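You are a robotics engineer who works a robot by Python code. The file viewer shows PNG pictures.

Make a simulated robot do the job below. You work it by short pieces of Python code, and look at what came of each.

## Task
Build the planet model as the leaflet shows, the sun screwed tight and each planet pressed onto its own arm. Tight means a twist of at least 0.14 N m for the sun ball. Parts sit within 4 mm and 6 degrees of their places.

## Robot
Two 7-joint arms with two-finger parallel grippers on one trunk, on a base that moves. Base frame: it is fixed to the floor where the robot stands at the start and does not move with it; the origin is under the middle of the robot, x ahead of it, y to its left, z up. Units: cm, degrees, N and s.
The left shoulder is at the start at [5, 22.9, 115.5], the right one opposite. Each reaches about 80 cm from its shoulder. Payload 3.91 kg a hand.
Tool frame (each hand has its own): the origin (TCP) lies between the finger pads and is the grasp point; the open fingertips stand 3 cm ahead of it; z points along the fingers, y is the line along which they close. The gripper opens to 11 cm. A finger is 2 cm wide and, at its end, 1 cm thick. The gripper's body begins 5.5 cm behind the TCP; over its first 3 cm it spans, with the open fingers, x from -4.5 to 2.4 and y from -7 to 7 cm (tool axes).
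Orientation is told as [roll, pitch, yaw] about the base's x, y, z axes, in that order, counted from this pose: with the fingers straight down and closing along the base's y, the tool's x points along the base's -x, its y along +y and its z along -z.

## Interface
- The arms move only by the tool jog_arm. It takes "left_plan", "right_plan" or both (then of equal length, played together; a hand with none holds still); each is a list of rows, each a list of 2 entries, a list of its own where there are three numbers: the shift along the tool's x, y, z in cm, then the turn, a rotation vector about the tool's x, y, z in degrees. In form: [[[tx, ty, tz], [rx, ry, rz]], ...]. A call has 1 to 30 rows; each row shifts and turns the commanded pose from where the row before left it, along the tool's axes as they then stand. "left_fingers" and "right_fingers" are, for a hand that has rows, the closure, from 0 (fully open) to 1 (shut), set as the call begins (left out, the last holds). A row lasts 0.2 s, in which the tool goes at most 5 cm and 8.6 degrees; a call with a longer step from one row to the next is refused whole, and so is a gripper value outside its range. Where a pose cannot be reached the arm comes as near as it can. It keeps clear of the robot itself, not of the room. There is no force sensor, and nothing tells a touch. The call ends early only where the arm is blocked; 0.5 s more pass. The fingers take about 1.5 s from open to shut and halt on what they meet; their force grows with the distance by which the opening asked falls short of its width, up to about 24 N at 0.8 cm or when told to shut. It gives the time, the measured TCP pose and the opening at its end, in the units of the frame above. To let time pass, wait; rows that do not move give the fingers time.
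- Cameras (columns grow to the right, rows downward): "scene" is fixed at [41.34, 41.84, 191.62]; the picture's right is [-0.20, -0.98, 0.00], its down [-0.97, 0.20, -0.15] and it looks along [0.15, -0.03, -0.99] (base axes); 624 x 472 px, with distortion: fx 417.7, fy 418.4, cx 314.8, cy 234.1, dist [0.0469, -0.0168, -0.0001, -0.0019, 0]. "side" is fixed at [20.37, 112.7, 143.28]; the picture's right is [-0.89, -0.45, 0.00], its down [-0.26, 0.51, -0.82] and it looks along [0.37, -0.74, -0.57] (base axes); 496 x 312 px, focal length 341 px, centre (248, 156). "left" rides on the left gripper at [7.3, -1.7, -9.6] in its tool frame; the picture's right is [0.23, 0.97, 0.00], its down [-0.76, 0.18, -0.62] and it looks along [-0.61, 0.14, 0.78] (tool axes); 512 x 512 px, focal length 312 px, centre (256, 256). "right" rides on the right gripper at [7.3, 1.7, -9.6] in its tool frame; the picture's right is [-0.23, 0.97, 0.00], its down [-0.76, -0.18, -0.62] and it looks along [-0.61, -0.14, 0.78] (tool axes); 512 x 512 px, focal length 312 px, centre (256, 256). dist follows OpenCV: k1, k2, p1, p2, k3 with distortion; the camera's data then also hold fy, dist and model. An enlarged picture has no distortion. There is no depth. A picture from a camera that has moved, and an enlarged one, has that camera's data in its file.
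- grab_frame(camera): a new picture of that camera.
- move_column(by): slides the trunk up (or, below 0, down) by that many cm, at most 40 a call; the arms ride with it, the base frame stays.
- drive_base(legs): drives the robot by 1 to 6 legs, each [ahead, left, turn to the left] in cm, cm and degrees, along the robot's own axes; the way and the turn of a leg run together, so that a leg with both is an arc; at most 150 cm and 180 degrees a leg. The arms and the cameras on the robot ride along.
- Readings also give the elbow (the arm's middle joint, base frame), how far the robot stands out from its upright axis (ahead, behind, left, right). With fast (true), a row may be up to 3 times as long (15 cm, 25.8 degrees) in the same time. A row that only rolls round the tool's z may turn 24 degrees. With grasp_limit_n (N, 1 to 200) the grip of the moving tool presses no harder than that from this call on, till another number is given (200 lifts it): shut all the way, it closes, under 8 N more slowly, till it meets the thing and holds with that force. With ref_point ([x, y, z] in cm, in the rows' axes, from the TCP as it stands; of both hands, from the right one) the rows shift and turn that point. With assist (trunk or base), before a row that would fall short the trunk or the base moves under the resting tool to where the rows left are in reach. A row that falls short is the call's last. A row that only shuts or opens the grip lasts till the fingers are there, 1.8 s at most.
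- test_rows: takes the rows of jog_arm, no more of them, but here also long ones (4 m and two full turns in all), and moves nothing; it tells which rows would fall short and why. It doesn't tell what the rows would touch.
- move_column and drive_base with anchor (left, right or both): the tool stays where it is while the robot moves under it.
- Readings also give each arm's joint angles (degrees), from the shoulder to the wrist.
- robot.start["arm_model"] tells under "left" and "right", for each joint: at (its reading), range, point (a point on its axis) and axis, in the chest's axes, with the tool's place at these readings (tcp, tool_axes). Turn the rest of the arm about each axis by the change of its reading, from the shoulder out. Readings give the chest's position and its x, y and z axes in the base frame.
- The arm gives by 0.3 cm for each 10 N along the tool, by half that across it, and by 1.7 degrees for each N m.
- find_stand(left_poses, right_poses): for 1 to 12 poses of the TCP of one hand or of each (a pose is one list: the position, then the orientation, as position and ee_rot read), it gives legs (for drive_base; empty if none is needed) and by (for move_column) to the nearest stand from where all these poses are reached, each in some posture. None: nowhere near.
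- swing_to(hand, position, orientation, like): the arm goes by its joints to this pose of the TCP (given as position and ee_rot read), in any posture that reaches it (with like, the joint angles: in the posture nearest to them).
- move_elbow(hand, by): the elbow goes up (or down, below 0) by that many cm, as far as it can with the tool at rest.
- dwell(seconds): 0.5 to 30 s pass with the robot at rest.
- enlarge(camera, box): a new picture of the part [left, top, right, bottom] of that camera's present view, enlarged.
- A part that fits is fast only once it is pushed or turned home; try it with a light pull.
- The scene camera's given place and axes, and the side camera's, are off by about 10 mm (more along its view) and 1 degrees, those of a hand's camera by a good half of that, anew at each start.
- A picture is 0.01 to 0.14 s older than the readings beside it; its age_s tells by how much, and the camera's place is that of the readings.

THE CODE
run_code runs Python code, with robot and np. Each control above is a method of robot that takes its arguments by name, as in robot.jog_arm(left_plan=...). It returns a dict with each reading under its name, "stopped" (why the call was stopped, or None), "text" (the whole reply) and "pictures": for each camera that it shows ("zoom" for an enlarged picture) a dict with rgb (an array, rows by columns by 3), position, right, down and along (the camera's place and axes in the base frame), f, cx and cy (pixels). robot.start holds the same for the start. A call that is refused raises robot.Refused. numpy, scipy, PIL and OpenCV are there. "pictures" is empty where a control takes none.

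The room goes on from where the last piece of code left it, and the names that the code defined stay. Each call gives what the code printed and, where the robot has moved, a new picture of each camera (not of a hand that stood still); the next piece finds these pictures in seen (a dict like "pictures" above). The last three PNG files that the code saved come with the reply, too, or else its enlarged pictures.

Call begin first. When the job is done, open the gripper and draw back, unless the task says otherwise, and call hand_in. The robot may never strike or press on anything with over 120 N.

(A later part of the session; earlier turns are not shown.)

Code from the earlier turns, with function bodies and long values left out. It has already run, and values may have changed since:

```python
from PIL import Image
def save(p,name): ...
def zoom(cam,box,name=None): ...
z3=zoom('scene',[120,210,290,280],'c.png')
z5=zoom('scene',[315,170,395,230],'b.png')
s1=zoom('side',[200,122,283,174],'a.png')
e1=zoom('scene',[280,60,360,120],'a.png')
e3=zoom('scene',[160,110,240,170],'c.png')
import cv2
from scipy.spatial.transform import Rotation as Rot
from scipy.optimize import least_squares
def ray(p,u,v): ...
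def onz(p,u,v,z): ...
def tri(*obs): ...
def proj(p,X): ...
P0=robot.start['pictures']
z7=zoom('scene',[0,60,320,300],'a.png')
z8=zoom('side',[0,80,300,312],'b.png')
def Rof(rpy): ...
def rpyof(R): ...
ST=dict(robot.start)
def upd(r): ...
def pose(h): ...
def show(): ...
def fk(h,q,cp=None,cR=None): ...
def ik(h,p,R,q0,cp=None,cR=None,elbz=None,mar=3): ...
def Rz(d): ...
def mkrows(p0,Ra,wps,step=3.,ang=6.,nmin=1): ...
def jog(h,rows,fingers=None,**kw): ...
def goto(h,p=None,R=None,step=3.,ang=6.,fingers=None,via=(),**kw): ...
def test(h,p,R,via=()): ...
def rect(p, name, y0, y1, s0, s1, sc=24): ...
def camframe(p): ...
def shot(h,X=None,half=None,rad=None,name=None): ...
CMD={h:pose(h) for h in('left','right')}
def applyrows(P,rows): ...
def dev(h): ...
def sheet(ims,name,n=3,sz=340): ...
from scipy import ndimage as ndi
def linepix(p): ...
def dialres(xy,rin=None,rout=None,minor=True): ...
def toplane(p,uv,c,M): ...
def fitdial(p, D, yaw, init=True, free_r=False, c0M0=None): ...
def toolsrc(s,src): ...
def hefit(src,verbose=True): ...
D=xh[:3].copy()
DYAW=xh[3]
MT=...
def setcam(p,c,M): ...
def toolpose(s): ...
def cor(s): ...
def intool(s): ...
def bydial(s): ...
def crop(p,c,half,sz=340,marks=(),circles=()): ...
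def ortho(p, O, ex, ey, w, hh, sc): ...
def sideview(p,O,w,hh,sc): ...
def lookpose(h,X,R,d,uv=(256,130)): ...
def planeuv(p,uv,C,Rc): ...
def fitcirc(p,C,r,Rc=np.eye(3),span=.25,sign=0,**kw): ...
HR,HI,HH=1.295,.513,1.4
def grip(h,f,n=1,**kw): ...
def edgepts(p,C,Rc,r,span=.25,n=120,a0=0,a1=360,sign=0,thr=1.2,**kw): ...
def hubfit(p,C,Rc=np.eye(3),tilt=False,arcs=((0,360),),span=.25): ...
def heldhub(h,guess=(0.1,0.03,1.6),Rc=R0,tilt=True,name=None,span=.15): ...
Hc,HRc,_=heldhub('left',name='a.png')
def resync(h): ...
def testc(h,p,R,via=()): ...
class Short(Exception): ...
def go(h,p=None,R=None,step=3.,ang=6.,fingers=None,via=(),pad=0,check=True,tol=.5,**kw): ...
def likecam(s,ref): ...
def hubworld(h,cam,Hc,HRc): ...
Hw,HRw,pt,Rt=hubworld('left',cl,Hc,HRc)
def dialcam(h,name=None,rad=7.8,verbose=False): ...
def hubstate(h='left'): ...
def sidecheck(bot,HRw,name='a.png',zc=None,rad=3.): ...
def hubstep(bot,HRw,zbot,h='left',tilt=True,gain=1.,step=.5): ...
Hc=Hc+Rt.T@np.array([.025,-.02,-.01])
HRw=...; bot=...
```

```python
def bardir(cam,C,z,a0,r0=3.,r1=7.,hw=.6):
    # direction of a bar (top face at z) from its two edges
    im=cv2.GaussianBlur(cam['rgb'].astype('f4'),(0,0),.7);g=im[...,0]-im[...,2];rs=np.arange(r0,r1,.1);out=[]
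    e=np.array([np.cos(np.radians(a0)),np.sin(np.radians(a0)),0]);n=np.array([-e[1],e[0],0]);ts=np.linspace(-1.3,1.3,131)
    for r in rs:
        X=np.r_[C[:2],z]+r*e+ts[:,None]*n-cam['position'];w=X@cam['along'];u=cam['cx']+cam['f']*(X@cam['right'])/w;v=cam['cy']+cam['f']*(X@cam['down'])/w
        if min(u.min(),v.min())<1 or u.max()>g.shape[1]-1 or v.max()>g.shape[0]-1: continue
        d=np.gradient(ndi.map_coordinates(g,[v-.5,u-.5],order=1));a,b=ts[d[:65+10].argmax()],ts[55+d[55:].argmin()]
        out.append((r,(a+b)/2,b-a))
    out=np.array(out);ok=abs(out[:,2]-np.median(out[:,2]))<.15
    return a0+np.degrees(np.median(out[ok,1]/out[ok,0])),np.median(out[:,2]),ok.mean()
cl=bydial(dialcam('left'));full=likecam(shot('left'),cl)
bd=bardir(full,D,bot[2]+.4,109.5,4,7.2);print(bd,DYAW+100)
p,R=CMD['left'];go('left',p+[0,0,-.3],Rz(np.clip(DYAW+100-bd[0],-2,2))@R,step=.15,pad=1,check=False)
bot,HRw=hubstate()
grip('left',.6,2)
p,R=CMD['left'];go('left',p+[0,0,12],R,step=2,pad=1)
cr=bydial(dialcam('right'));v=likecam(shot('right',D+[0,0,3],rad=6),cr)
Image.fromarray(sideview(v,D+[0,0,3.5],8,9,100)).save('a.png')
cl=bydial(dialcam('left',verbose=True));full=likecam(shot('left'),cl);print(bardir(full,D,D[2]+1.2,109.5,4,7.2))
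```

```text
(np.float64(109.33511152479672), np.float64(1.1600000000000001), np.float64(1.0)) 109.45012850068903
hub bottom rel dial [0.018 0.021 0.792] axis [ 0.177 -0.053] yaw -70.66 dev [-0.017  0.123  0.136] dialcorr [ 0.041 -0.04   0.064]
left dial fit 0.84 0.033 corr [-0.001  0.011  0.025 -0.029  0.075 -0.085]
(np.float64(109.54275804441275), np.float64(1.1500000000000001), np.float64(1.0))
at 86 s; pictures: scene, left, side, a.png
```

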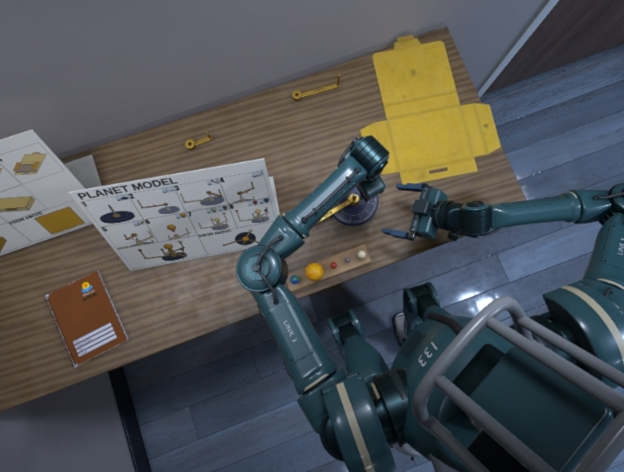

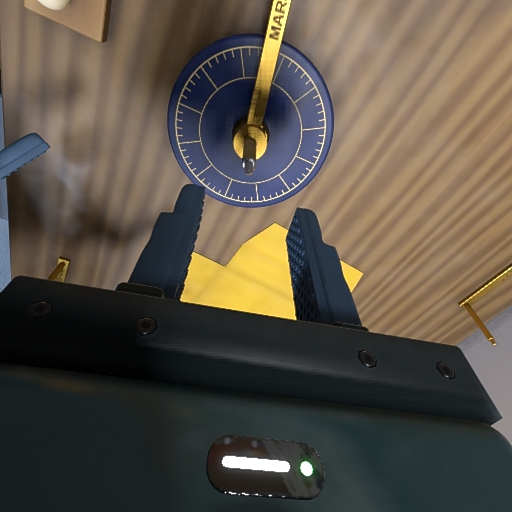

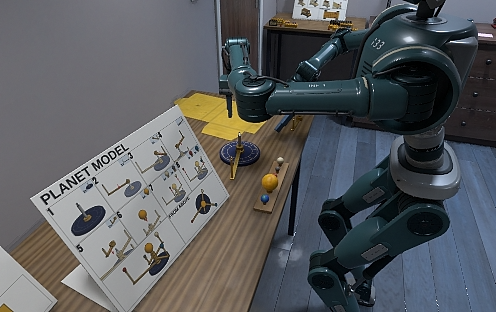

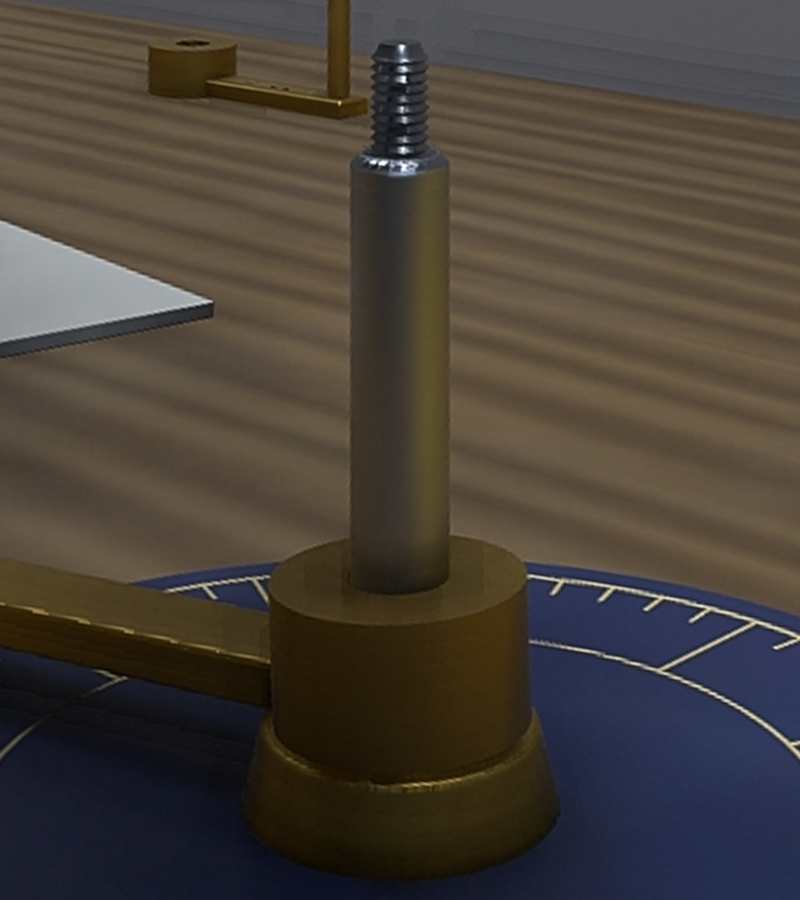

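```python
SV={}
SV['r_full']=cor(shot('right'))
Eh=np.array([100.5,37.5,79.5]);Yh=np.array([91.5,69,79.5])
SV['r_e']=cor(shot('right',Eh+[0,-6,1],rad=10,name='a.png'));SV['r_m']=cor(shot('right',Yh+[0,-3,1],rad=8))
go('left',[76,26,99],Rof([0,-12,25]),via=[([70,26,98],Rof([0,0,-20]))],pad=2);show()
SV['l_full']=cor(shot('left'));Image.fromarray(SV['l_full']['rgb']).resize((1024,1024),Image.LANCZOS).save('b.png')
Image.fromarray(SV['r_full']['rgb']).resize((1024,1024),Image.LANCZOS).save('c.png')
```

```text
t 89.6 base [19.14, 18.79, 9.2] chest [19.44, 18.77, 115.43] out [60.6, 29.5, 29.5, 52.6]
  left [76.1, 26.25, 99.07] [-0.1, -11.7, 24.9] open 4.42 q [89.0, 1.5, -83.6, 60.2, 74.7, -91.7, 73.6] elb [51.63, 46.09, 115.42]
  right [60.42, 18.27, 89.93] [-0.1, -48.2, 59.8] open 10.99 q [61.4, 53.5, -87.1, 129.2, -144.0, 43.6, -141.1] elb [49.33, -23.77, 105.86]
at 90 s; pictures: scene, left, side, a.png, b.png, c.png
```

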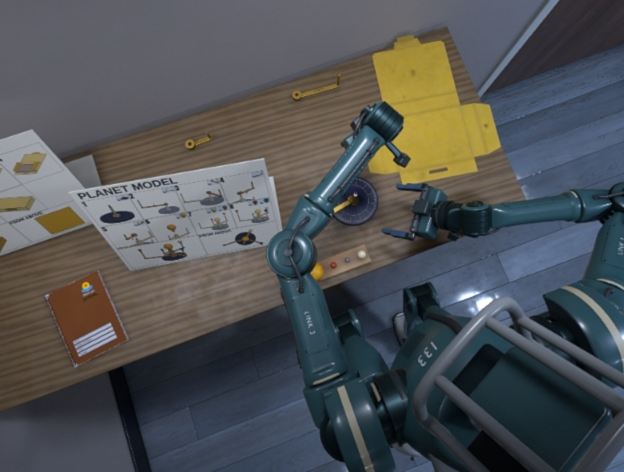

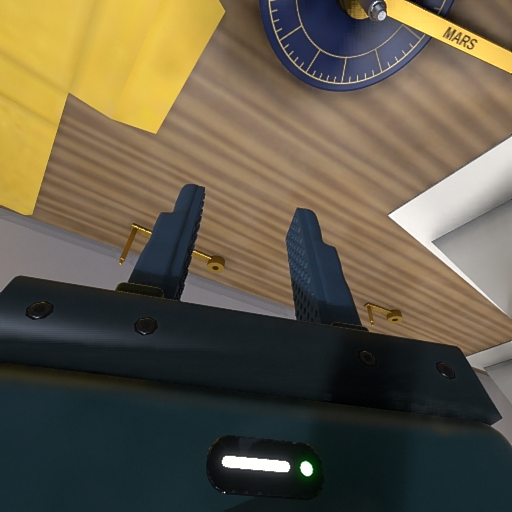

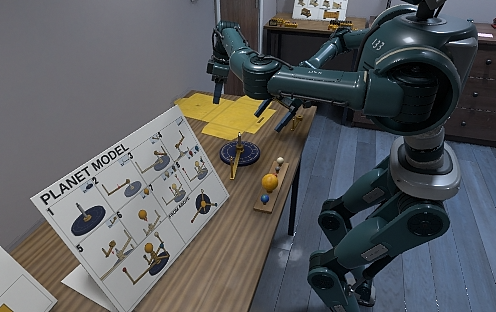

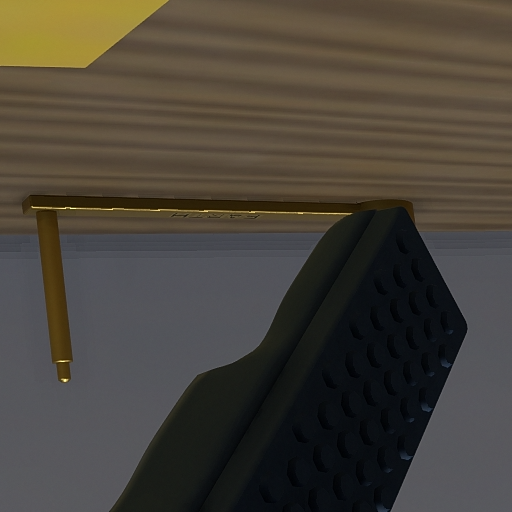

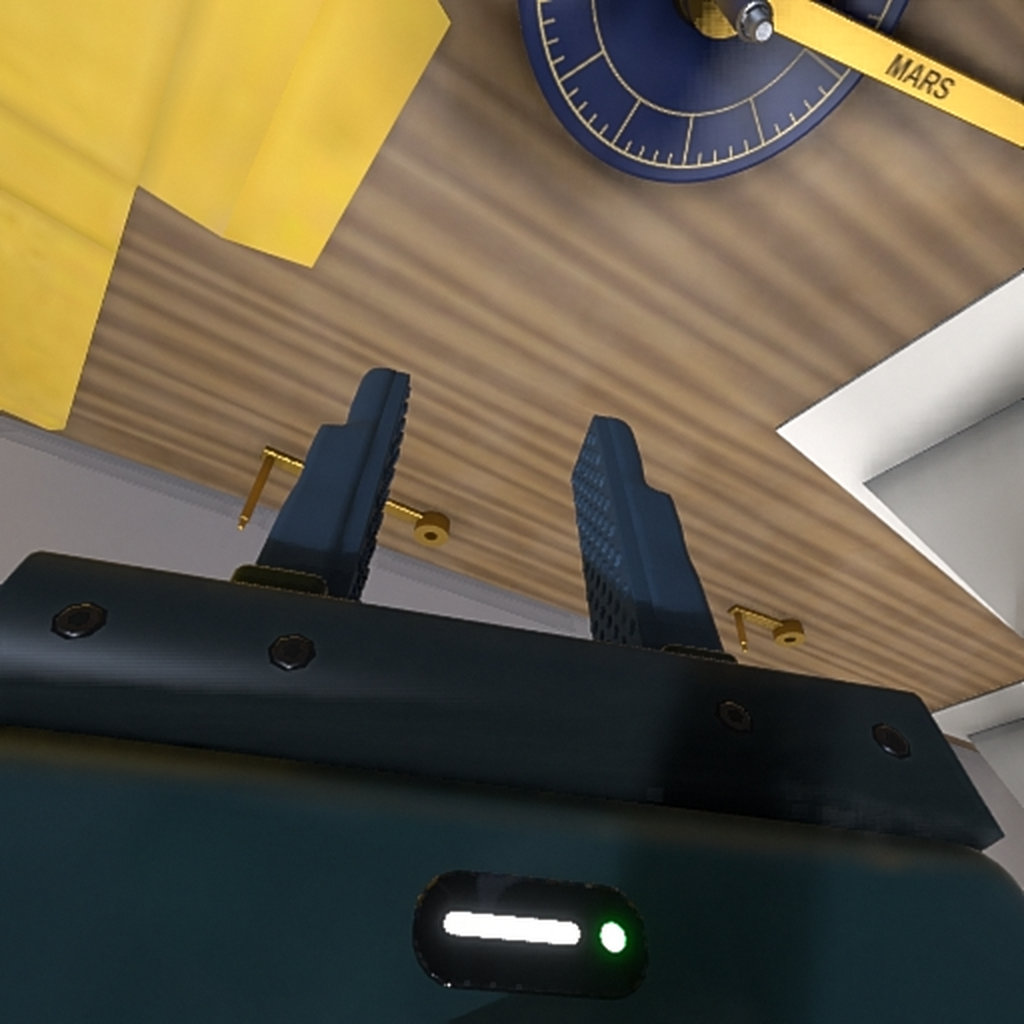

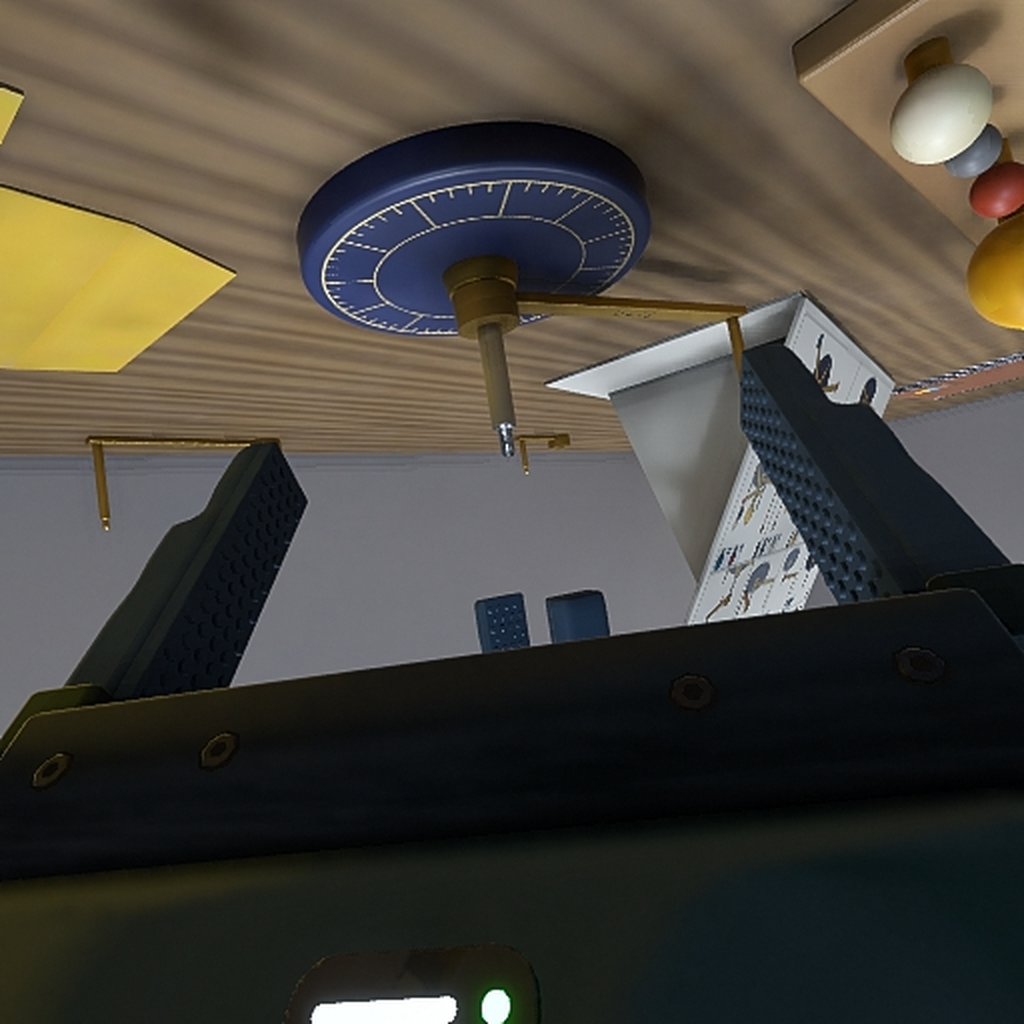

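```python
TZ=78.08;L=SV['l_full'];Rr=SV['r_full']
Eh=onz(L,430.5/2,535/2,79.48);Ee=onz(L,269/2,455/2,78.5);Yh=onz(L,790/2,637/2,79.48);Ye=onz(L,738/2,611/2,78.5)
print('earth',Eh,Ee,'merc',Yh,Ye)
print('earth tip',tri((L,241/2,527/2),(SV['r_e'],65,380)),'merc tip',tri((L,744/2,651/2),(Rr,527/2,472/2)))
print('far edge',onz(L,100/2,447/2,TZ),onz(L,580/2,609/2,TZ))
print('leaf foot back R',onz(L,777/2,431/2,TZ+.2),onz(Rr,546/2,384/2,TZ+.2),'front R',onz(Rr,803/2,291/2,TZ+.2),'strut',tri((L,863/2,483/2),(Rr,609/2,397/2)),'back L',onz(L,1024/2,655/2,TZ+.2))
FB=onz(L,777/2,431/2,TZ+.2);FF=onz(Rr,803/2,291/2,TZ+.2)
def refit(p,pairs):
    c,M=camframe(p)
    def mk(x): return c+x[:3],Rot.from_rotvec(np.radians(x[3:])).as_matrix()@M
    def f(x): return np.r_[np.concatenate([(proj(setcam(q,*mk(x)),X)-uv)/q['f']*400 for q,uv,X in pairs]),x[:3]*.3,x[3:]*.3]
    s=least_squares(f,np.zeros(6));print(s.x,s.fun[:-6]);return mk(s.x)
Mhub=np.array([48.52,78.58,79.48]);Mend=np.array([51.7,63.4,78.5])
SC=refit(P0['scene'],[(z5,(318,182),D+[0,0,7.57]),(z5,(299,231),D+[0,0,.8]),(z3,(220,453),Mhub),(e1,(131,270),Eh),(e1,(452,197),Ee),(e3,(231,266),Yh),(z7,(551,356),FF)])
SD=refit(P0['side'],[(s1,(236,62),D+[0,0,7.57]),(s1,(238,165),D+[0,0,.8]),(P0['side'],(205,292),Mhub),(z8,(276,287),Mhub),(z8,(308,215),Mend),(z8,(310,158),FF)])
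sc=lambda p:setcam(p,*SC); sd=lambda p:setcam(p,*SD)
LT_L=tri((sc(z7),132,259),(sd(z8),41,159));LT_R=tri((sc(z7),511,192),(sd(z8),239,34));print('leaf top',LT_L,LT_R)
for n,uv in dict(c1=(530,210),c2=(0,411),b1=(446,27),b2=(100,155),lf1=(131,270),venus=(479,211)).items(): print(n,onz(sc(P0['scene']),*uv,TZ))
zoom('scene',[410,0,530,110],'a.png');zoom('side',[140,60,240,125],'b.png');zoom('scene',[0,100,130,200],'c.png');
```

```text
earth [100.919  37.393  79.48 ] [101.992  24.97   78.5  ] merc [91.893 69.273 79.48 ] [93.142 63.891 78.5  ]
earth tip (array([102.125,  25.119,  84.616]), array([0.027, 0.027])) merc tip (array([93.498, 64.147, 82.106]), array([0.028, 0.028]))
far edge [109.586  15.665  78.08 ] [102.638  54.138  78.08 ]
leaf foot back R [78.965 48.701 78.28 ] [78.724 48.363 78.28 ] front R [59.817 48.304 78.28 ] strut (array([77.823, 56.419, 78.738]), array([0.035, 0.035])) back L [80.519 89.402 78.28 ]
[ 1.754  2.046  0.729 -0.328 -0.216  0.575] [-0.438 -0.081 -0.48  -0.193 -0.567  0.433 -0.18  -0.201  0.083 -0.148  0.92   0.004  0.668  0.121]
[-0.564 -0.068 -1.053 -0.47  -1.337  0.541] [-0.087  0.107  0.248  0.376  0.323  0.666  0.025 -0.954 -0.426  1.252 -0.105 -1.461]
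leaf top (array([ 74.978,  90.133, 104.185]), array([0.407, 0.407])) (array([ 74.766,  48.346, 104.027]), array([0.309, 0.309]))
c1 [ 55.688 -20.011  78.08 ]
c2 [ 31.179 126.435  78.08 ]
b1 [113.867 -10.107  78.08 ]
b2 [93.826 94.755 78.08 ]
lf1 [60.209 90.49  78.08 ]
venus [58.099 -6.174 78.08 ]
at 90 s; pictures: a.png, b.png, c.png
```

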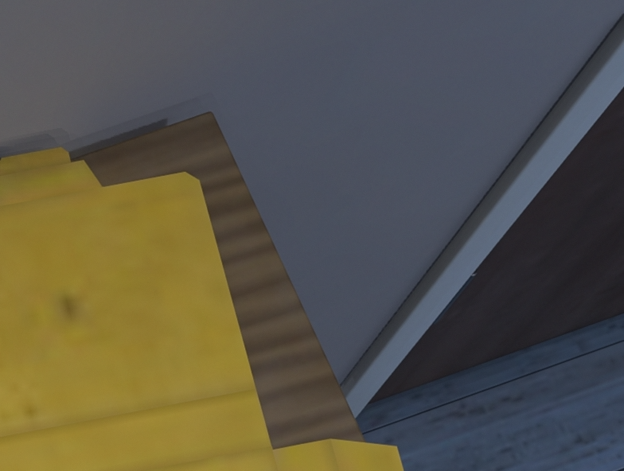

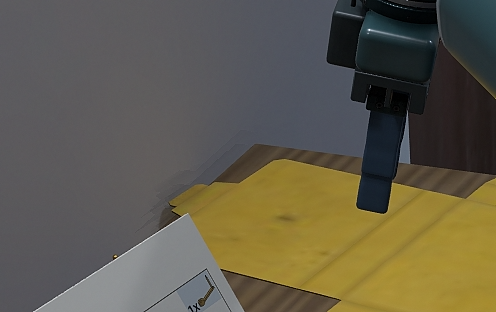

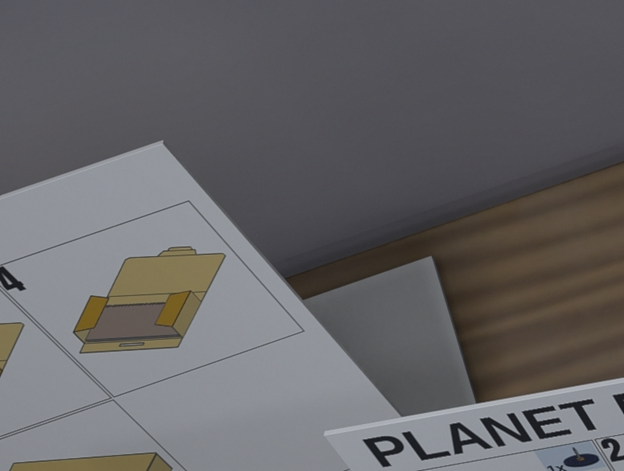

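```python
def orthoscene(p,z=78.1,x0=30,x1=120,y0=-25,y1=100,s=9):
    xs=x1-(np.arange(int((x1-x0)*s))+.5)/s;ys=y1-(np.arange(int((y1-y0)*s))+.5)/s
    X=np.stack(np.broadcast_arrays(xs[:,None],ys[None,:],z),-1)-p['position'];w=X@p['along'];x=X@p['right']/w;y=X@p['down']/w
    k1,k2,p1,p2,_=p['dist'];r2=x*x+y*y;k=1+k1*r2+k2*r2*r2
    u=p['cx']+p['f']*(x*k+2*p1*x*y+p2*(r2+2*x*x))-.5;v=p['cy']+p['fy']*(y*k+p1*(r2+2*y*y)+2*p2*x*y)-.5
    im=cv2.remap(p['rgb'],u.astype('f4'),v.astype('f4'),cv2.INTER_CUBIC)
    for gx in range(x0,x1,10):
        cv2.line(im,(0,int((x1-gx)*s)),(im.shape[1],int((x1-gx)*s)),(255,255,255),1);cv2.putText(im,str(gx),(2,int((x1-gx)*s)-2),0,.5,(0,255,0),1)
    for gy in range(-20,y1,10):
        cv2.line(im,(int((y1-gy)*s),0),(int((y1-gy)*s),im.shape[0]),(255,255,255),1);cv2.putText(im,str(gy),(int((y1-gy)*s)+2,14),0,.5,(0,255,0),1)
    return im
Image.fromarray(orthoscene(sc(P0['scene']))).save('a.png')
zz=zoom('scene',[410,0,530,110]);nT=np.array([np.cos(np.radians(10)),np.sin(np.radians(10)),0])
for uv in((357,417),(362,400),(624,315),(342,388)): print(onz(sc(zz),*uv,0),onz(sc(zz),*uv,0)@nT)
print('far edge n',np.array([109.586,15.665,0])@nT,'near edge n',np.array([55.688,-20,0])@nT,'earth rod n',Ee@nT)
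g=sd(zoom('side',[300,90,496,312],'b.png'))
cp=np.array(ST['chest position']);ax=np.array(ST['chest axes'])
im=crop(g,(248,156),248,1000,circles=[(np.r_[cp[:2],z],r) for z,r in((78,15),(85,11),(60,20))]);Image.fromarray(im).save('b.png')
```

```text
[122.766 -54.603   0.   ] 111.41920405277361
[124.646 -55.671   0.   ] 113.08501224604716
[129.045 -87.651   0.   ] 111.8638038473732
[126.478 -53.806   0.   ] 115.2132878588746
far edge n 110.6413411247483 near edge n 51.36901059640523 earth rod n 104.77888435114501
at 90 s; pictures: a.png, b.png
```

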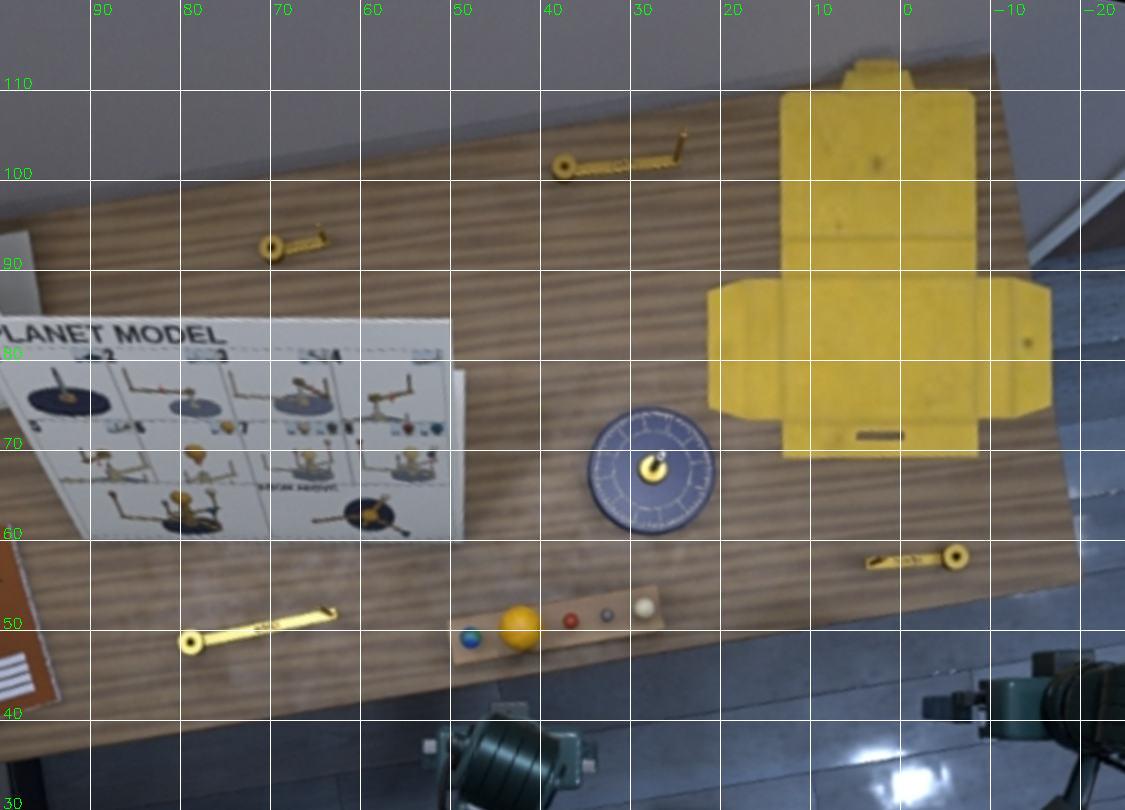

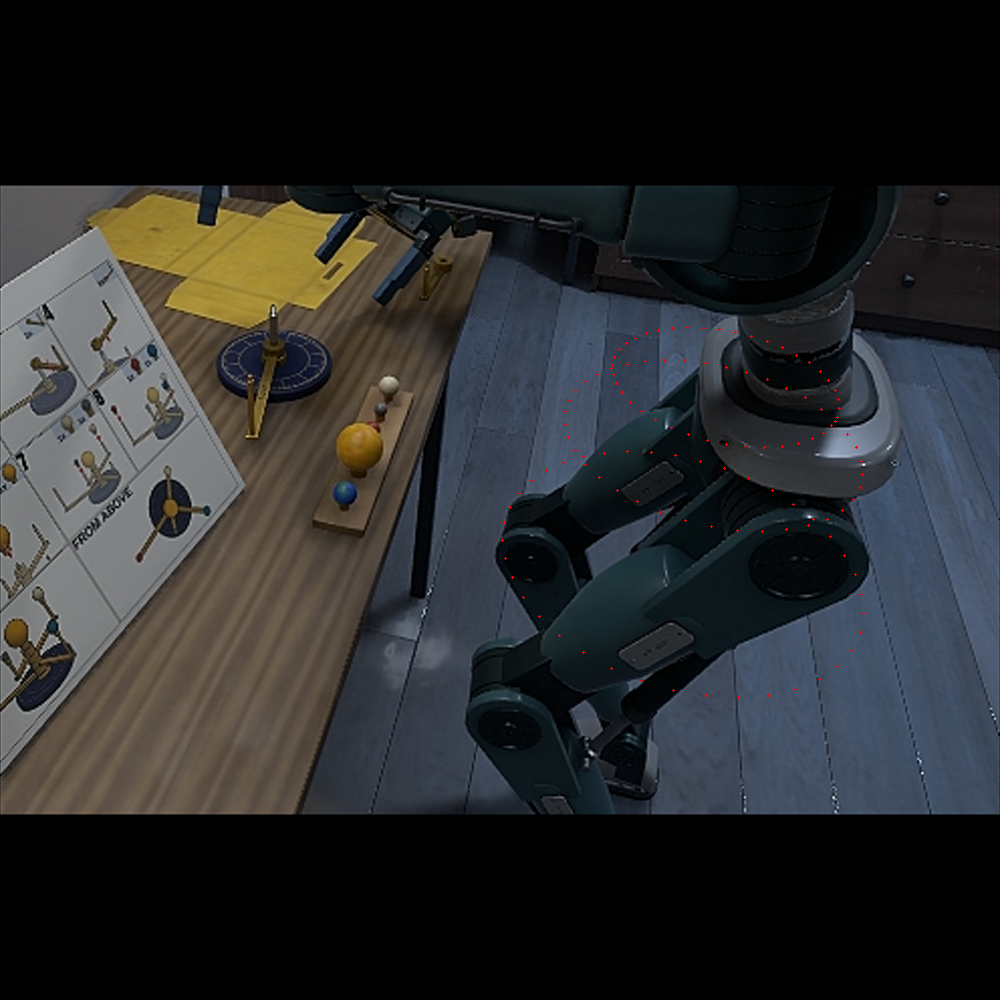

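```python
def leafpts():
    P=[]
    for y in np.arange(48.3,90.3,1.):
        for s in np.linspace(0,1,31): P.append(np.array([59.9,y,78.2])*(1-s)+np.array([74.9,y,104.1])*s)
    for y in np.arange(56,83,1.):
        for s in np.linspace(0,1,21): P.append(np.array([78,y,78.2])*(1-s)+np.array([72,y,99])*s)
    return np.array(P)
LEAF=leafpts()
def segd(P,a,b):
    t=np.clip((P-a)@(b-a)/((b-a)@(b-a)),0,1);return np.linalg.norm(P-a-t[:,None]*(b-a),axis=1).min()
def clear(h,q=None,cp=None,cR=None,P=None):
    P=LEAF if P is None else P
    p,R,pts=fk(h,ST[h+'_joint angles'] if q is None else q,cp,cR)
    Q=(P-p)@R;lo=np.array([-4.5,-7,-12]);hi=np.array([2.4,7,-5.5])
    body=np.linalg.norm(np.maximum(0,np.maximum(lo-Q,Q-hi)),axis=1).min()
    cam=np.linalg.norm(Q-MT[h][0],axis=1).min()-3
    return dict(upper=round(segd(P,pts[1],pts[3])-6.5,1),fore=round(segd(P,pts[3],pts[5])-5,1),wrist=round(segd(P,pts[5],p-10*R[:,2])-6,1),body=round(body,1),cam=round(cam,1),wall=round(111.5-max(pts[5]@nT+6,max((p+R@np.array([x,y,z]))@nT for x,y,z in[(-4.5,7,-5.5),(-4.5,-7,-5.5),(-1,3,3),(-1,-3,3),(1,3,3),(1,-3,3)])),1))
go('right',[57,-2,100],Rof([0,-10,25]),via=[([60,10,97],Rof([0,-30,55]))],tol=.8)
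go('left',[40,58,100],Rof([0,0,10]),via=[([55,30,101],Rof([0,0,10])),([48,45,101],Rof([0,0,10]))]);show()
ER=np.array([102.1,25.08,81.8]);YR=np.array([93.4,64.05,80.3])
def standc(x,y,hd,z=115.5): return np.array([x,y,z]),Rz(hd)
for st,rod,rpy in(((31,21,9.2),ER,[0,-36,20]),((30,21,20),ER,[0,-36,18]),((26,37,35),YR,[0,-45,55]),((27,32,35),YR,[0,-45,60]),((26,37,45),YR,[0,-48,65]),((26,37,45),YR,[0,-45,70]),((28,33,45),YR,[0,-45,70])):
    R=Rof(rpy);p=rod-1.8*R[:,2];cp,cR=standc(*st)
    for ez in(100,112):
        q,e=ik('right',p,R,[60,30,-80,50,-100,50,-100],cp,cR,elbz=ez);print(st,rpy,q.round(),round(e,2),fk('right',q,cp,cR)[2][3].round(),clear('right',q,cp,cR))
```

```text
!! go off by [ 0.12  0.49 -0.01] [-0.163 -0.231 -0.2  ] gles: [86.0, 76.0, -77.5, 137.2, -91.9, 89.5, -134.6]
right_elbow: [41.95, -30.6, 115.29]
left joints allow a turn about the tool's z of: [210.0, -130.0]
trunk travel left (down, up): [-37.6, 12.7]
robot x, y, heading: [19.14, 18.79, 9.2]
stands out: [37.4, 29.5, 60.3, 58.7]
chest position: [19.46, 18.75, 115.4]
chest axes: [[0.9872, 0.1597, -0.0002], [-0.1597, 0.9872, 0.0001], [0.0002, 0.0, 1.0]]
t 96.5 base [19.14, 18.79, 9.2] chest [19.46, 18.75, 115.4] out [37.4, 29.5, 60.3, 58.7]
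  left [40.12, 58.49, 99.99] [-0.2, -0.2, 9.8] open 4.42 q [79.7, 97.9, -71.6, 138.2, 97.1, -94.1, 41.4] elb [13.75, 72.27, 116.61]
  right [56.85, -1.87, 100.14] [-0.3, -10.4, 24.8] open 10.99 q [86.0, 76.0, -77.5, 137.2, -91.9, 89.5, -134.6] elb [41.95, -30.6, 115.29]
Traceback (most recent call last):
  File "code34", line 19, in <module>
    go('left',[40,58,100],Rof([0,0,10]),via=[([55,30,101],Rof([0,0,10])),([48,45,101],Rof([0,0,10]))]);show()
    ~~^^^^^^^^^^^^^^^^^^^^^^^^^^^^^^^^^^^^^^^^^^^^^^^^^^^^^^^^^^^^^^^^^^^^^^^^^^^^^^^^^^^^^^^^^^^^^^^^
  File "code25", line 15, in go
    print('!! go off by',e,a,r['text'][-400:]); show(); raise Short('off')
                                                        ^^^^^^^^^^^^^^^^^^
Short: off
at 96 s; pictures: scene, right, left, side
```

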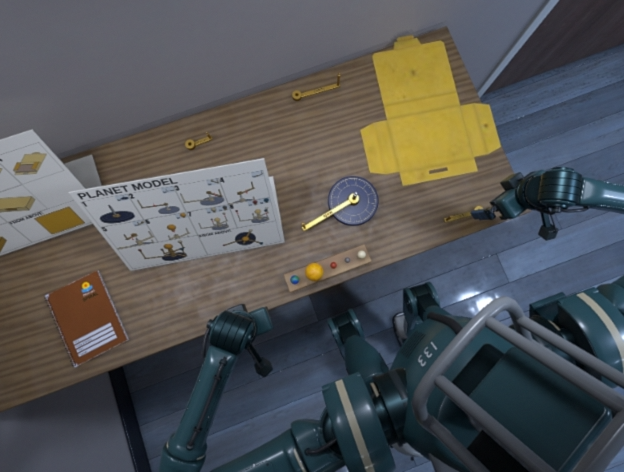

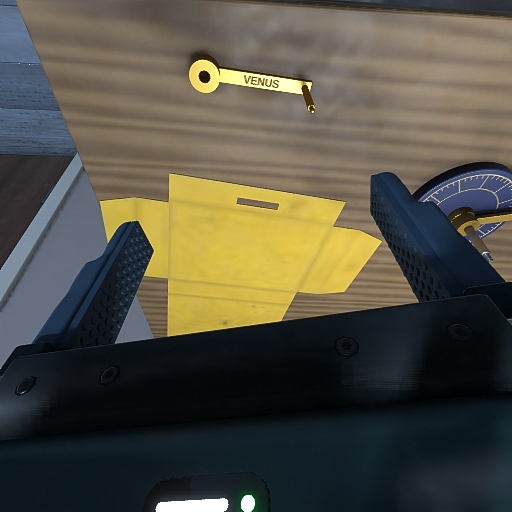

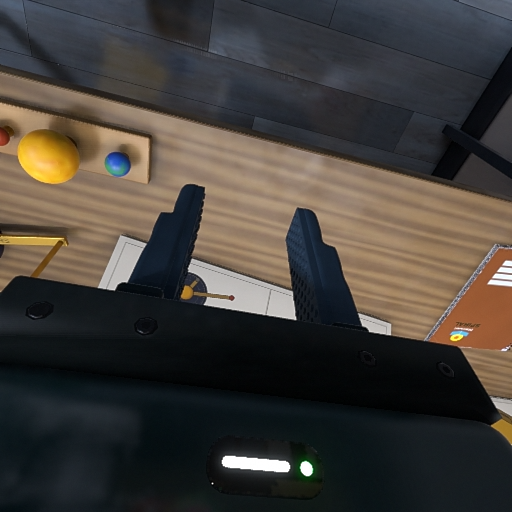

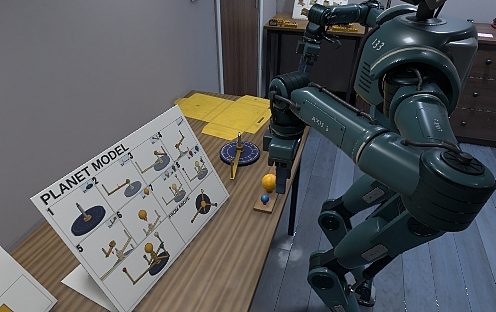

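```python
def blend(h,k=.5):
    p,R=toolpose(shot(h));p0,Ra=CMD[h]
    CMD[h]=(p0+k*(p-p0),Rot.from_rotvec(k*Rot.from_matrix(R@Ra.T).as_rotvec()).as_matrix()@Ra)
def fly(h,p=None,R=None,**kw):
    kw.setdefault('tol',1.);kw.setdefault('pad',1);r=go(h,p,R,**kw);blend(h);return r
blend('left',.7);blend('right',.7)
ER=np.array([102.1,25.08,81.8]);YR=np.array([93.4,64.05,80.3])
def standc(x,y,hd,z=115.5): return np.array([x,y,z]),Rz(hd)
for st,rod,rpy in(((31,21,9.2),ER,[0,-36,20]),((30,21,20),ER,[0,-36,18]),((26,37,35),YR,[0,-45,55]),((27,32,35),YR,[0,-45,60]),((26,37,45),YR,[0,-48,65]),((26,37,45),YR,[0,-45,70]),((28,33,45),YR,[0,-45,70])):
    R=Rof(rpy);p=rod-1.8*R[:,2];cp,cR=standc(*st)
    for ez in(100,112):
        q,e=ik('right',p,R,[60,30,-80,50,-100,50,-100],cp,cR,elbz=ez);print(st,rpy,q.round(),round(e,2),fk('right',q,cp,cR)[2][3].round(),{k:float(v) for k,v in clear('right',q,cp,cR).items()})
```

```text
(31, 21, 9.2) [0, -36, 20] [  63.    6.  -64.   45. -141.   53. -151.] 0.0 [ 68.   2. 102.] {'upper': 40.1, 'fore': 27.1, 'wrist': 26.1, 'body': 28.0, 'cam': 30.2, 'wall': 4.6}
(31, 21, 9.2) [0, -36, 20] [  83.    6. -117.   45. -101.   35. -136.] 0.0 [ 70.   2. 111.] {'upper': 40.0, 'fore': 27.1, 'wrist': 26.1, 'body': 28.0, 'cam': 30.2, 'wall': 4.6}
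(30, 21, 20) [0, -36, 18] [  59.   24.  -64.   61. -142.   57. -140.] 0.0 [ 70.  -1. 101.] {'upper': 42.6, 'fore': 26.6, 'wrist': 25.6, 'body': 27.8, 'cam': 29.8, 'wall': 4.7}
(30, 21, 20) [0, -36, 18] [  83.   25. -113.   61. -116.   40. -121.] 0.0 [ 73.   0. 111.] {'upper': 42.2, 'fore': 26.6, 'wrist': 25.6, 'body': 27.8, 'cam': 29.8, 'wall': 4.7}
(26, 37, 35) [0, -45, 55] [  59.   24.  -69.   56. -127.   36. -165.] 0.0 [ 70.  27. 101.] {'upper': 15.4, 'fore': 4.3, 'wrist': 6.0, 'body': 5.8, 'cam': 4.3, 'wall': 4.8}
(26, 37, 35) [0, -45, 55] [  83.   22. -123.   56. -105.   15. -142.] 0.0 [ 73.  29. 111.] {'upper': 13.6, 'fore': 2.9, 'wrist': 6.0, 'body': 5.8, 'cam': 4.3, 'wall': 4.8}
(27, 32, 35) [0, -45, 60] [  76.   16. -107.   43.  -93.   21. -169.] 0.27 [ 72.  28. 107.] {'upper': 14.7, 'fore': 4.3, 'wrist': 6.9, 'body': 6.1, 'cam': 5.2, 'wall': 4.5}
(27, 32, 35) [0, -45, 60] [  77.   15. -112.   43.  -89.   19. -169.] 0.26 [ 72.  28. 108.] {'upper': 14.5, 'fore': 4.1, 'wrist': 6.9, 'body': 6.1, 'cam': 5.2, 'wall': 4.5}
(26, 37, 45) [0, -48, 65] [  64.   45.  -87.   67. -110.   21. -169.] 0.03 [ 75.  25. 105.] {'upper': 17.1, 'fore': 7.1, 'wrist': 7.8, 'body': 6.5, 'cam': 6.4, 'wall': 4.1}
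(26, 37, 45) [0, -48, 65] [  83.   41. -122.   67. -107.    7. -150.] 0.01 [ 76.  28. 112.] {'upper': 15.3, 'fore': 5.9, 'wrist': 7.8, 'body': 6.5, 'cam': 6.4, 'wall': 4.1}
(26, 37, 45) [0, -45, 70] [  84.   41. -122.   68.  -91.   10. -169.] 1.37 [ 76.  28. 112.] {'upper': 15.5, 'fore': 5.7, 'wrist': 7.8, 'body': 6.4, 'cam': 6.7, 'wall': 4.4}
(26, 37, 45) [0, -45, 70] [  85.   41. -123.   68.  -90.    9. -169.] 1.37 [ 76.  28. 112.] {'upper': 15.4, 'fore': 5.6, 'wrist': 7.8, 'body': 6.4, 'cam': 6.7, 'wall': 4.4}
(28, 33, 45) [0, -45, 70] [  81.   36. -117.   64.  -92.   13. -169.] 0.63 [ 78.  27. 111.] {'upper': 16.4, 'fore': 6.9, 'wrist': 8.4, 'body': 7.0, 'cam': 7.3, 'wall': 3.8}
(28, 33, 45) [0, -45, 70] [  82.   36. -119.   64.  -90.   12. -169.] 0.63 [ 78.  27. 111.] {'upper': 16.3, 'fore': 6.8, 'wrist': 8.4, 'body': 7.0, 'cam': 7.3, 'wall': 3.8}
at 96 s; pictures: none, as the robot has not moved
```

```python
def drive(x,y,hd,turnfirst=False):
    b=ST['robot x, y, heading'];cp0=np.array(ST['chest position']);cR0=np.array(ST['chest axes']).T
    d=Rz(-b[2])@np.array([x-b[0],y-b[1],0]);t=hd-b[2]
    if turnfirst: d=Rz(-t)@d;legs=[[0,0,t],[d[0],d[1],0]]
    else: legs=[[d[0],d[1],0],[0,0,t]]
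    legs=[[float(v) for v in l] for l in legs if max(abs(np.array(l)))>.3]
    r=upd(robot.drive_base(legs=legs))
    for h in CMD: resync(h)
    show()
    if r.get('stopped'): print(r['text']);raise Short('drive')
def Rtop(pitch,yaw): return Rof([0,pitch,yaw])@Rz(180)
def cl_(h): print(h,'clear',{k:float(v) for k,v in clear(h).items()},'q',ST[h+'_joint angles'])
drive(29.7,21,20)
p,R=CMD['right']
fly('right',[76,10,100],Rof([0,-20,20]))
p,R=CMD['right'];fly('right',p,R@Rz(179),via=[(p,R@Rz(90))],ang=8)
Re=Rtop(-36,15)
fly('right',ER-10*Re[:,2]+[0,0,1],Re,fingers=.65,pad=2);cl_('right')
v1=shot('right',ER+[0,3,0],rad=9,name='a.png')
```

```text
t 98.3 base [29.71, 20.75, 19.9] chest [29.88, 21.15, 115.47] out [37.3, 29.5, 60.3, 58.7]
  left [42.67, 63.64, 100.02] [-0.3, -0.2, 20.8] open 4.42 q [79.7, 97.9, -71.5, 138.3, 97.1, -94.2, 41.5] elb [14.02, 72.54, 116.33]
  right [70.42, 7.71, 100.25] [-0.1, -10.1, 35.7] open 10.99 q [86.0, 76.0, -77.5, 137.2, -91.6, 89.5, -134.7] elb [61.18, -23.43, 115.11]
right clear {'upper': 47.1, 'fore': 24.7, 'wrist': 23.7, 'body': 23.7, 'cam': 31.8, 'wall': 9.5} q [71.1, 35.8, -77.8, 82.8, -134.4, 67.3, 56.6]
at 107 s; pictures: scene, right, left, side, a.png
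```

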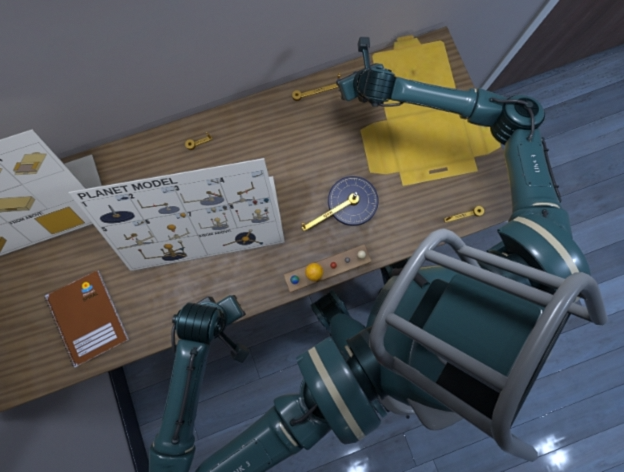

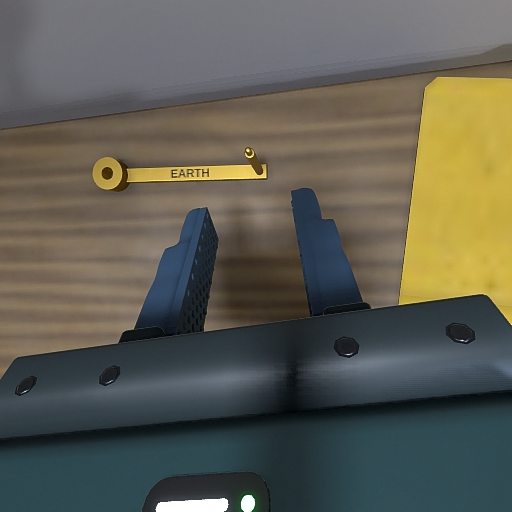

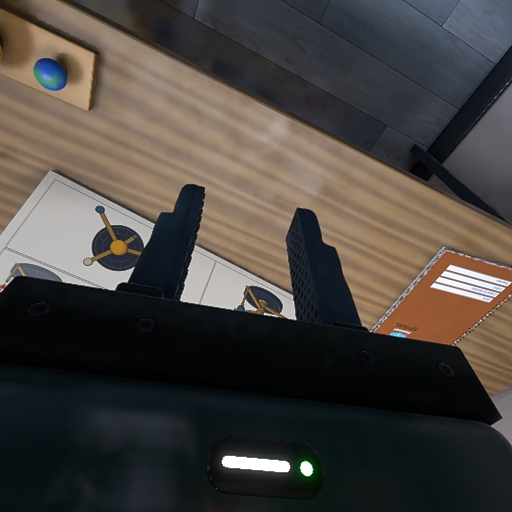

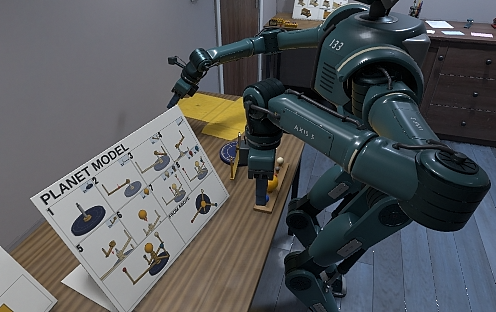

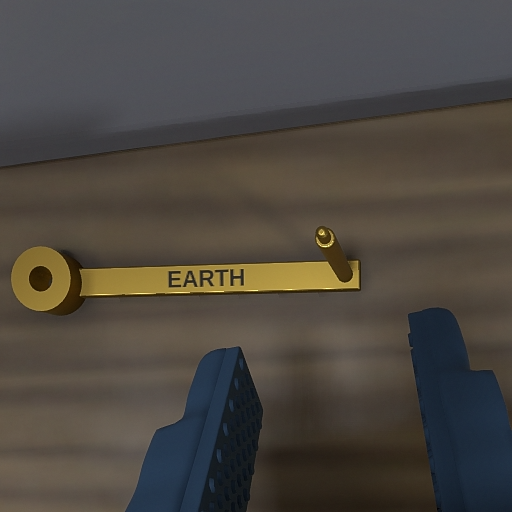

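```python
c=cor(v1);f_,t_=onz(c,343,274,78.48),onz(c,322,233,84.55);print(f_,t_,onz(c,40,279,79.48))
ER=np.r_[(f_[:2]+t_[:2])/2,81.6]
pg=ER-1.2*Re[:,2]
fly('right',pg-3*Re[:,2],Re,step=1.5);go('right',pg,Re,step=1,pad=1)
s=shot('right',ER,rad=5,name='a.png');tp=toolpose(s);print('rod in tool',tp[1].T@(ER-tp[0]));cl_('right')
grip('right',1.,2);print(ST['right_opening'])
go('right',pg+[-1,0,3],Re,step=.8,pad=2)
s=shot('right',ER+[-1,5,2],rad=9,name='b.png');show()
```

```text
[102.223  25.343  78.48 ] [102.198  25.228  84.55 ] [101.021  37.624  79.48 ]
rod in tool [-0.04   0.096  1.198]
right clear {'upper': 41.9, 'fore': 26.1, 'wrist': 25.1, 'body': 27.5, 'cam': 35.1, 'wall': 4.4} q [66.8, 24.5, -79.9, 57.4, -135.0, 51.9, 49.4]
0.57
t 112.4 base [29.71, 20.75, 19.8] chest [29.82, 20.97, 115.43] out [70.4, 29.5, 60.3, 42.1]
  left [42.92, 63.85, 100.12] [-0.2, -0.1, 20.8] open 4.42 q [79.8, 97.8, -71.4, 138.2, 97.3, -94.4, 41.6] elb [13.88, 72.62, 116.42]
  right [100.53, 25.12, 85.67] [0.2, 36.0, -164.9] open 0.57 q [68.8, 27.3, -79.4, 64.6, -135.2, 57.4, 51.7] elb [71.7, -1.48, 105.33]
at 112 s; pictures: scene, right, side, a.png, b.png
```

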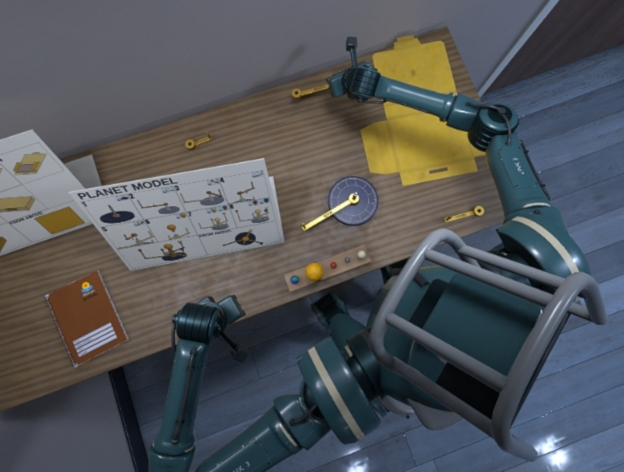

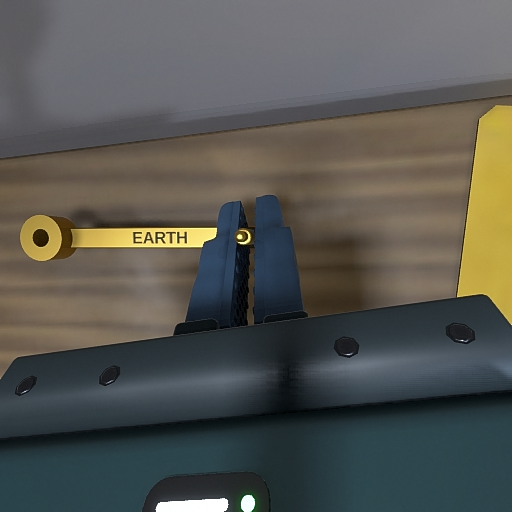

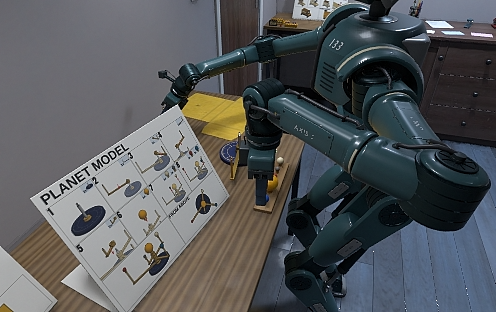

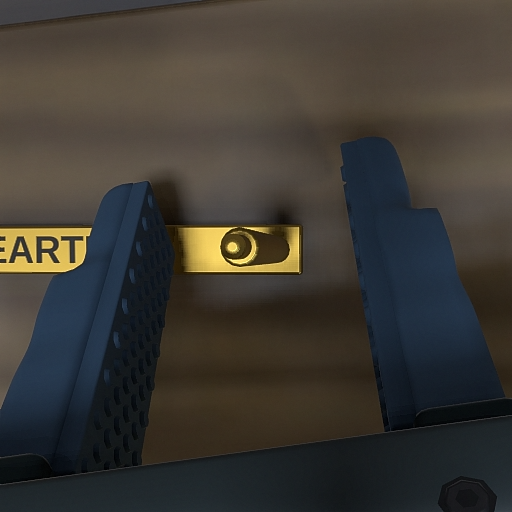

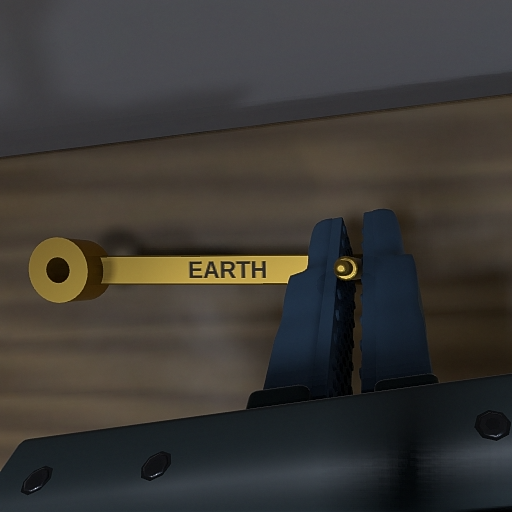

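```python
ERel=Re.T@(np.r_[ER[:2],TZ]-pg)   # rod's foot underside in tool
fly('right',[78,7,95],Re,via=[([95,22,95],Re)],step=2.5)
drive(19.14,18.79,9.2,turnfirst=True)
spot=np.array([56.3,8.3,TZ]);ps=spot-Re@ERel
print(testc('right',ps,Re,[(ps+[0,0,12],Re)]))
fly('right',ps+[0,0,3],Re,via=[(ps+[0,0,12],Re)],step=2,pad=2)
s=shot('right',spot+[-1,12,4.4],rad=3,name='a.png');c=cor(s)
g=onz(c,256,256,TZ+4.4);print(hubfit(c,g,span=.4));show()
```

```text
t 118.6 base [19.33, 18.96, 9.4] chest [19.42, 18.93, 115.51] out [43.0, 29.5, 60.3, 59.3]
  left [39.93, 58.62, 100.16] [-0.1, -0.2, 10.1] open 4.42 q [79.7, 97.8, -71.6, 138.3, 97.1, -94.2, 41.6] elb [13.32, 72.69, 116.37]
  right [64.0, -3.45, 95.05] [0.2, 35.9, -175.7] open 0.57 q [63.3, 79.5, -74.1, 138.5, -134.5, 72.2, 70.0] elb [39.93, -31.09, 112.87]
right hand would fall short: row 1, 2 (row 1: joint 4 at its end (1 is at the shoulder); short by 9.5 cm and 7.0 degrees; another posture of the arm reaches the last pose; with assist the robot looks for a place from which the rows are in reach)
Traceback (most recent call last):
  File "code38", line 6, in <module>
    fly('right',ps+[0,0,3],Re,via=[(ps+[0,0,12],Re)],step=2,pad=2)
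    ~~~^^^^^^^^^^^^^^^^^^^^^^^^^^^^^^^^^^^^^^^^^^^^^^^^^^^^^^^^^^^
  File "code35", line 5, in fly
    kw.setdefault('tol',1.);kw.setdefault('pad',1);r=go(h,p,R,**kw);blend(h);return r
                                                     ~~^^^^^^^^^^^^
  File "code25", line 10, in go
    if 'every row' not in t: raise Short(t)
                             ^^^^^^^^^^^^^^
Short: right hand would fall short: row 1, 2 (row 1: joint 4 at its end (1 is at the shoulder); short by 9.5 cm and 7.0 degrees; another posture of the arm reaches the last pose; with assist the robot looks for a place from which the rows are in reach)
at 119 s; pictures: scene, right, left, side
```

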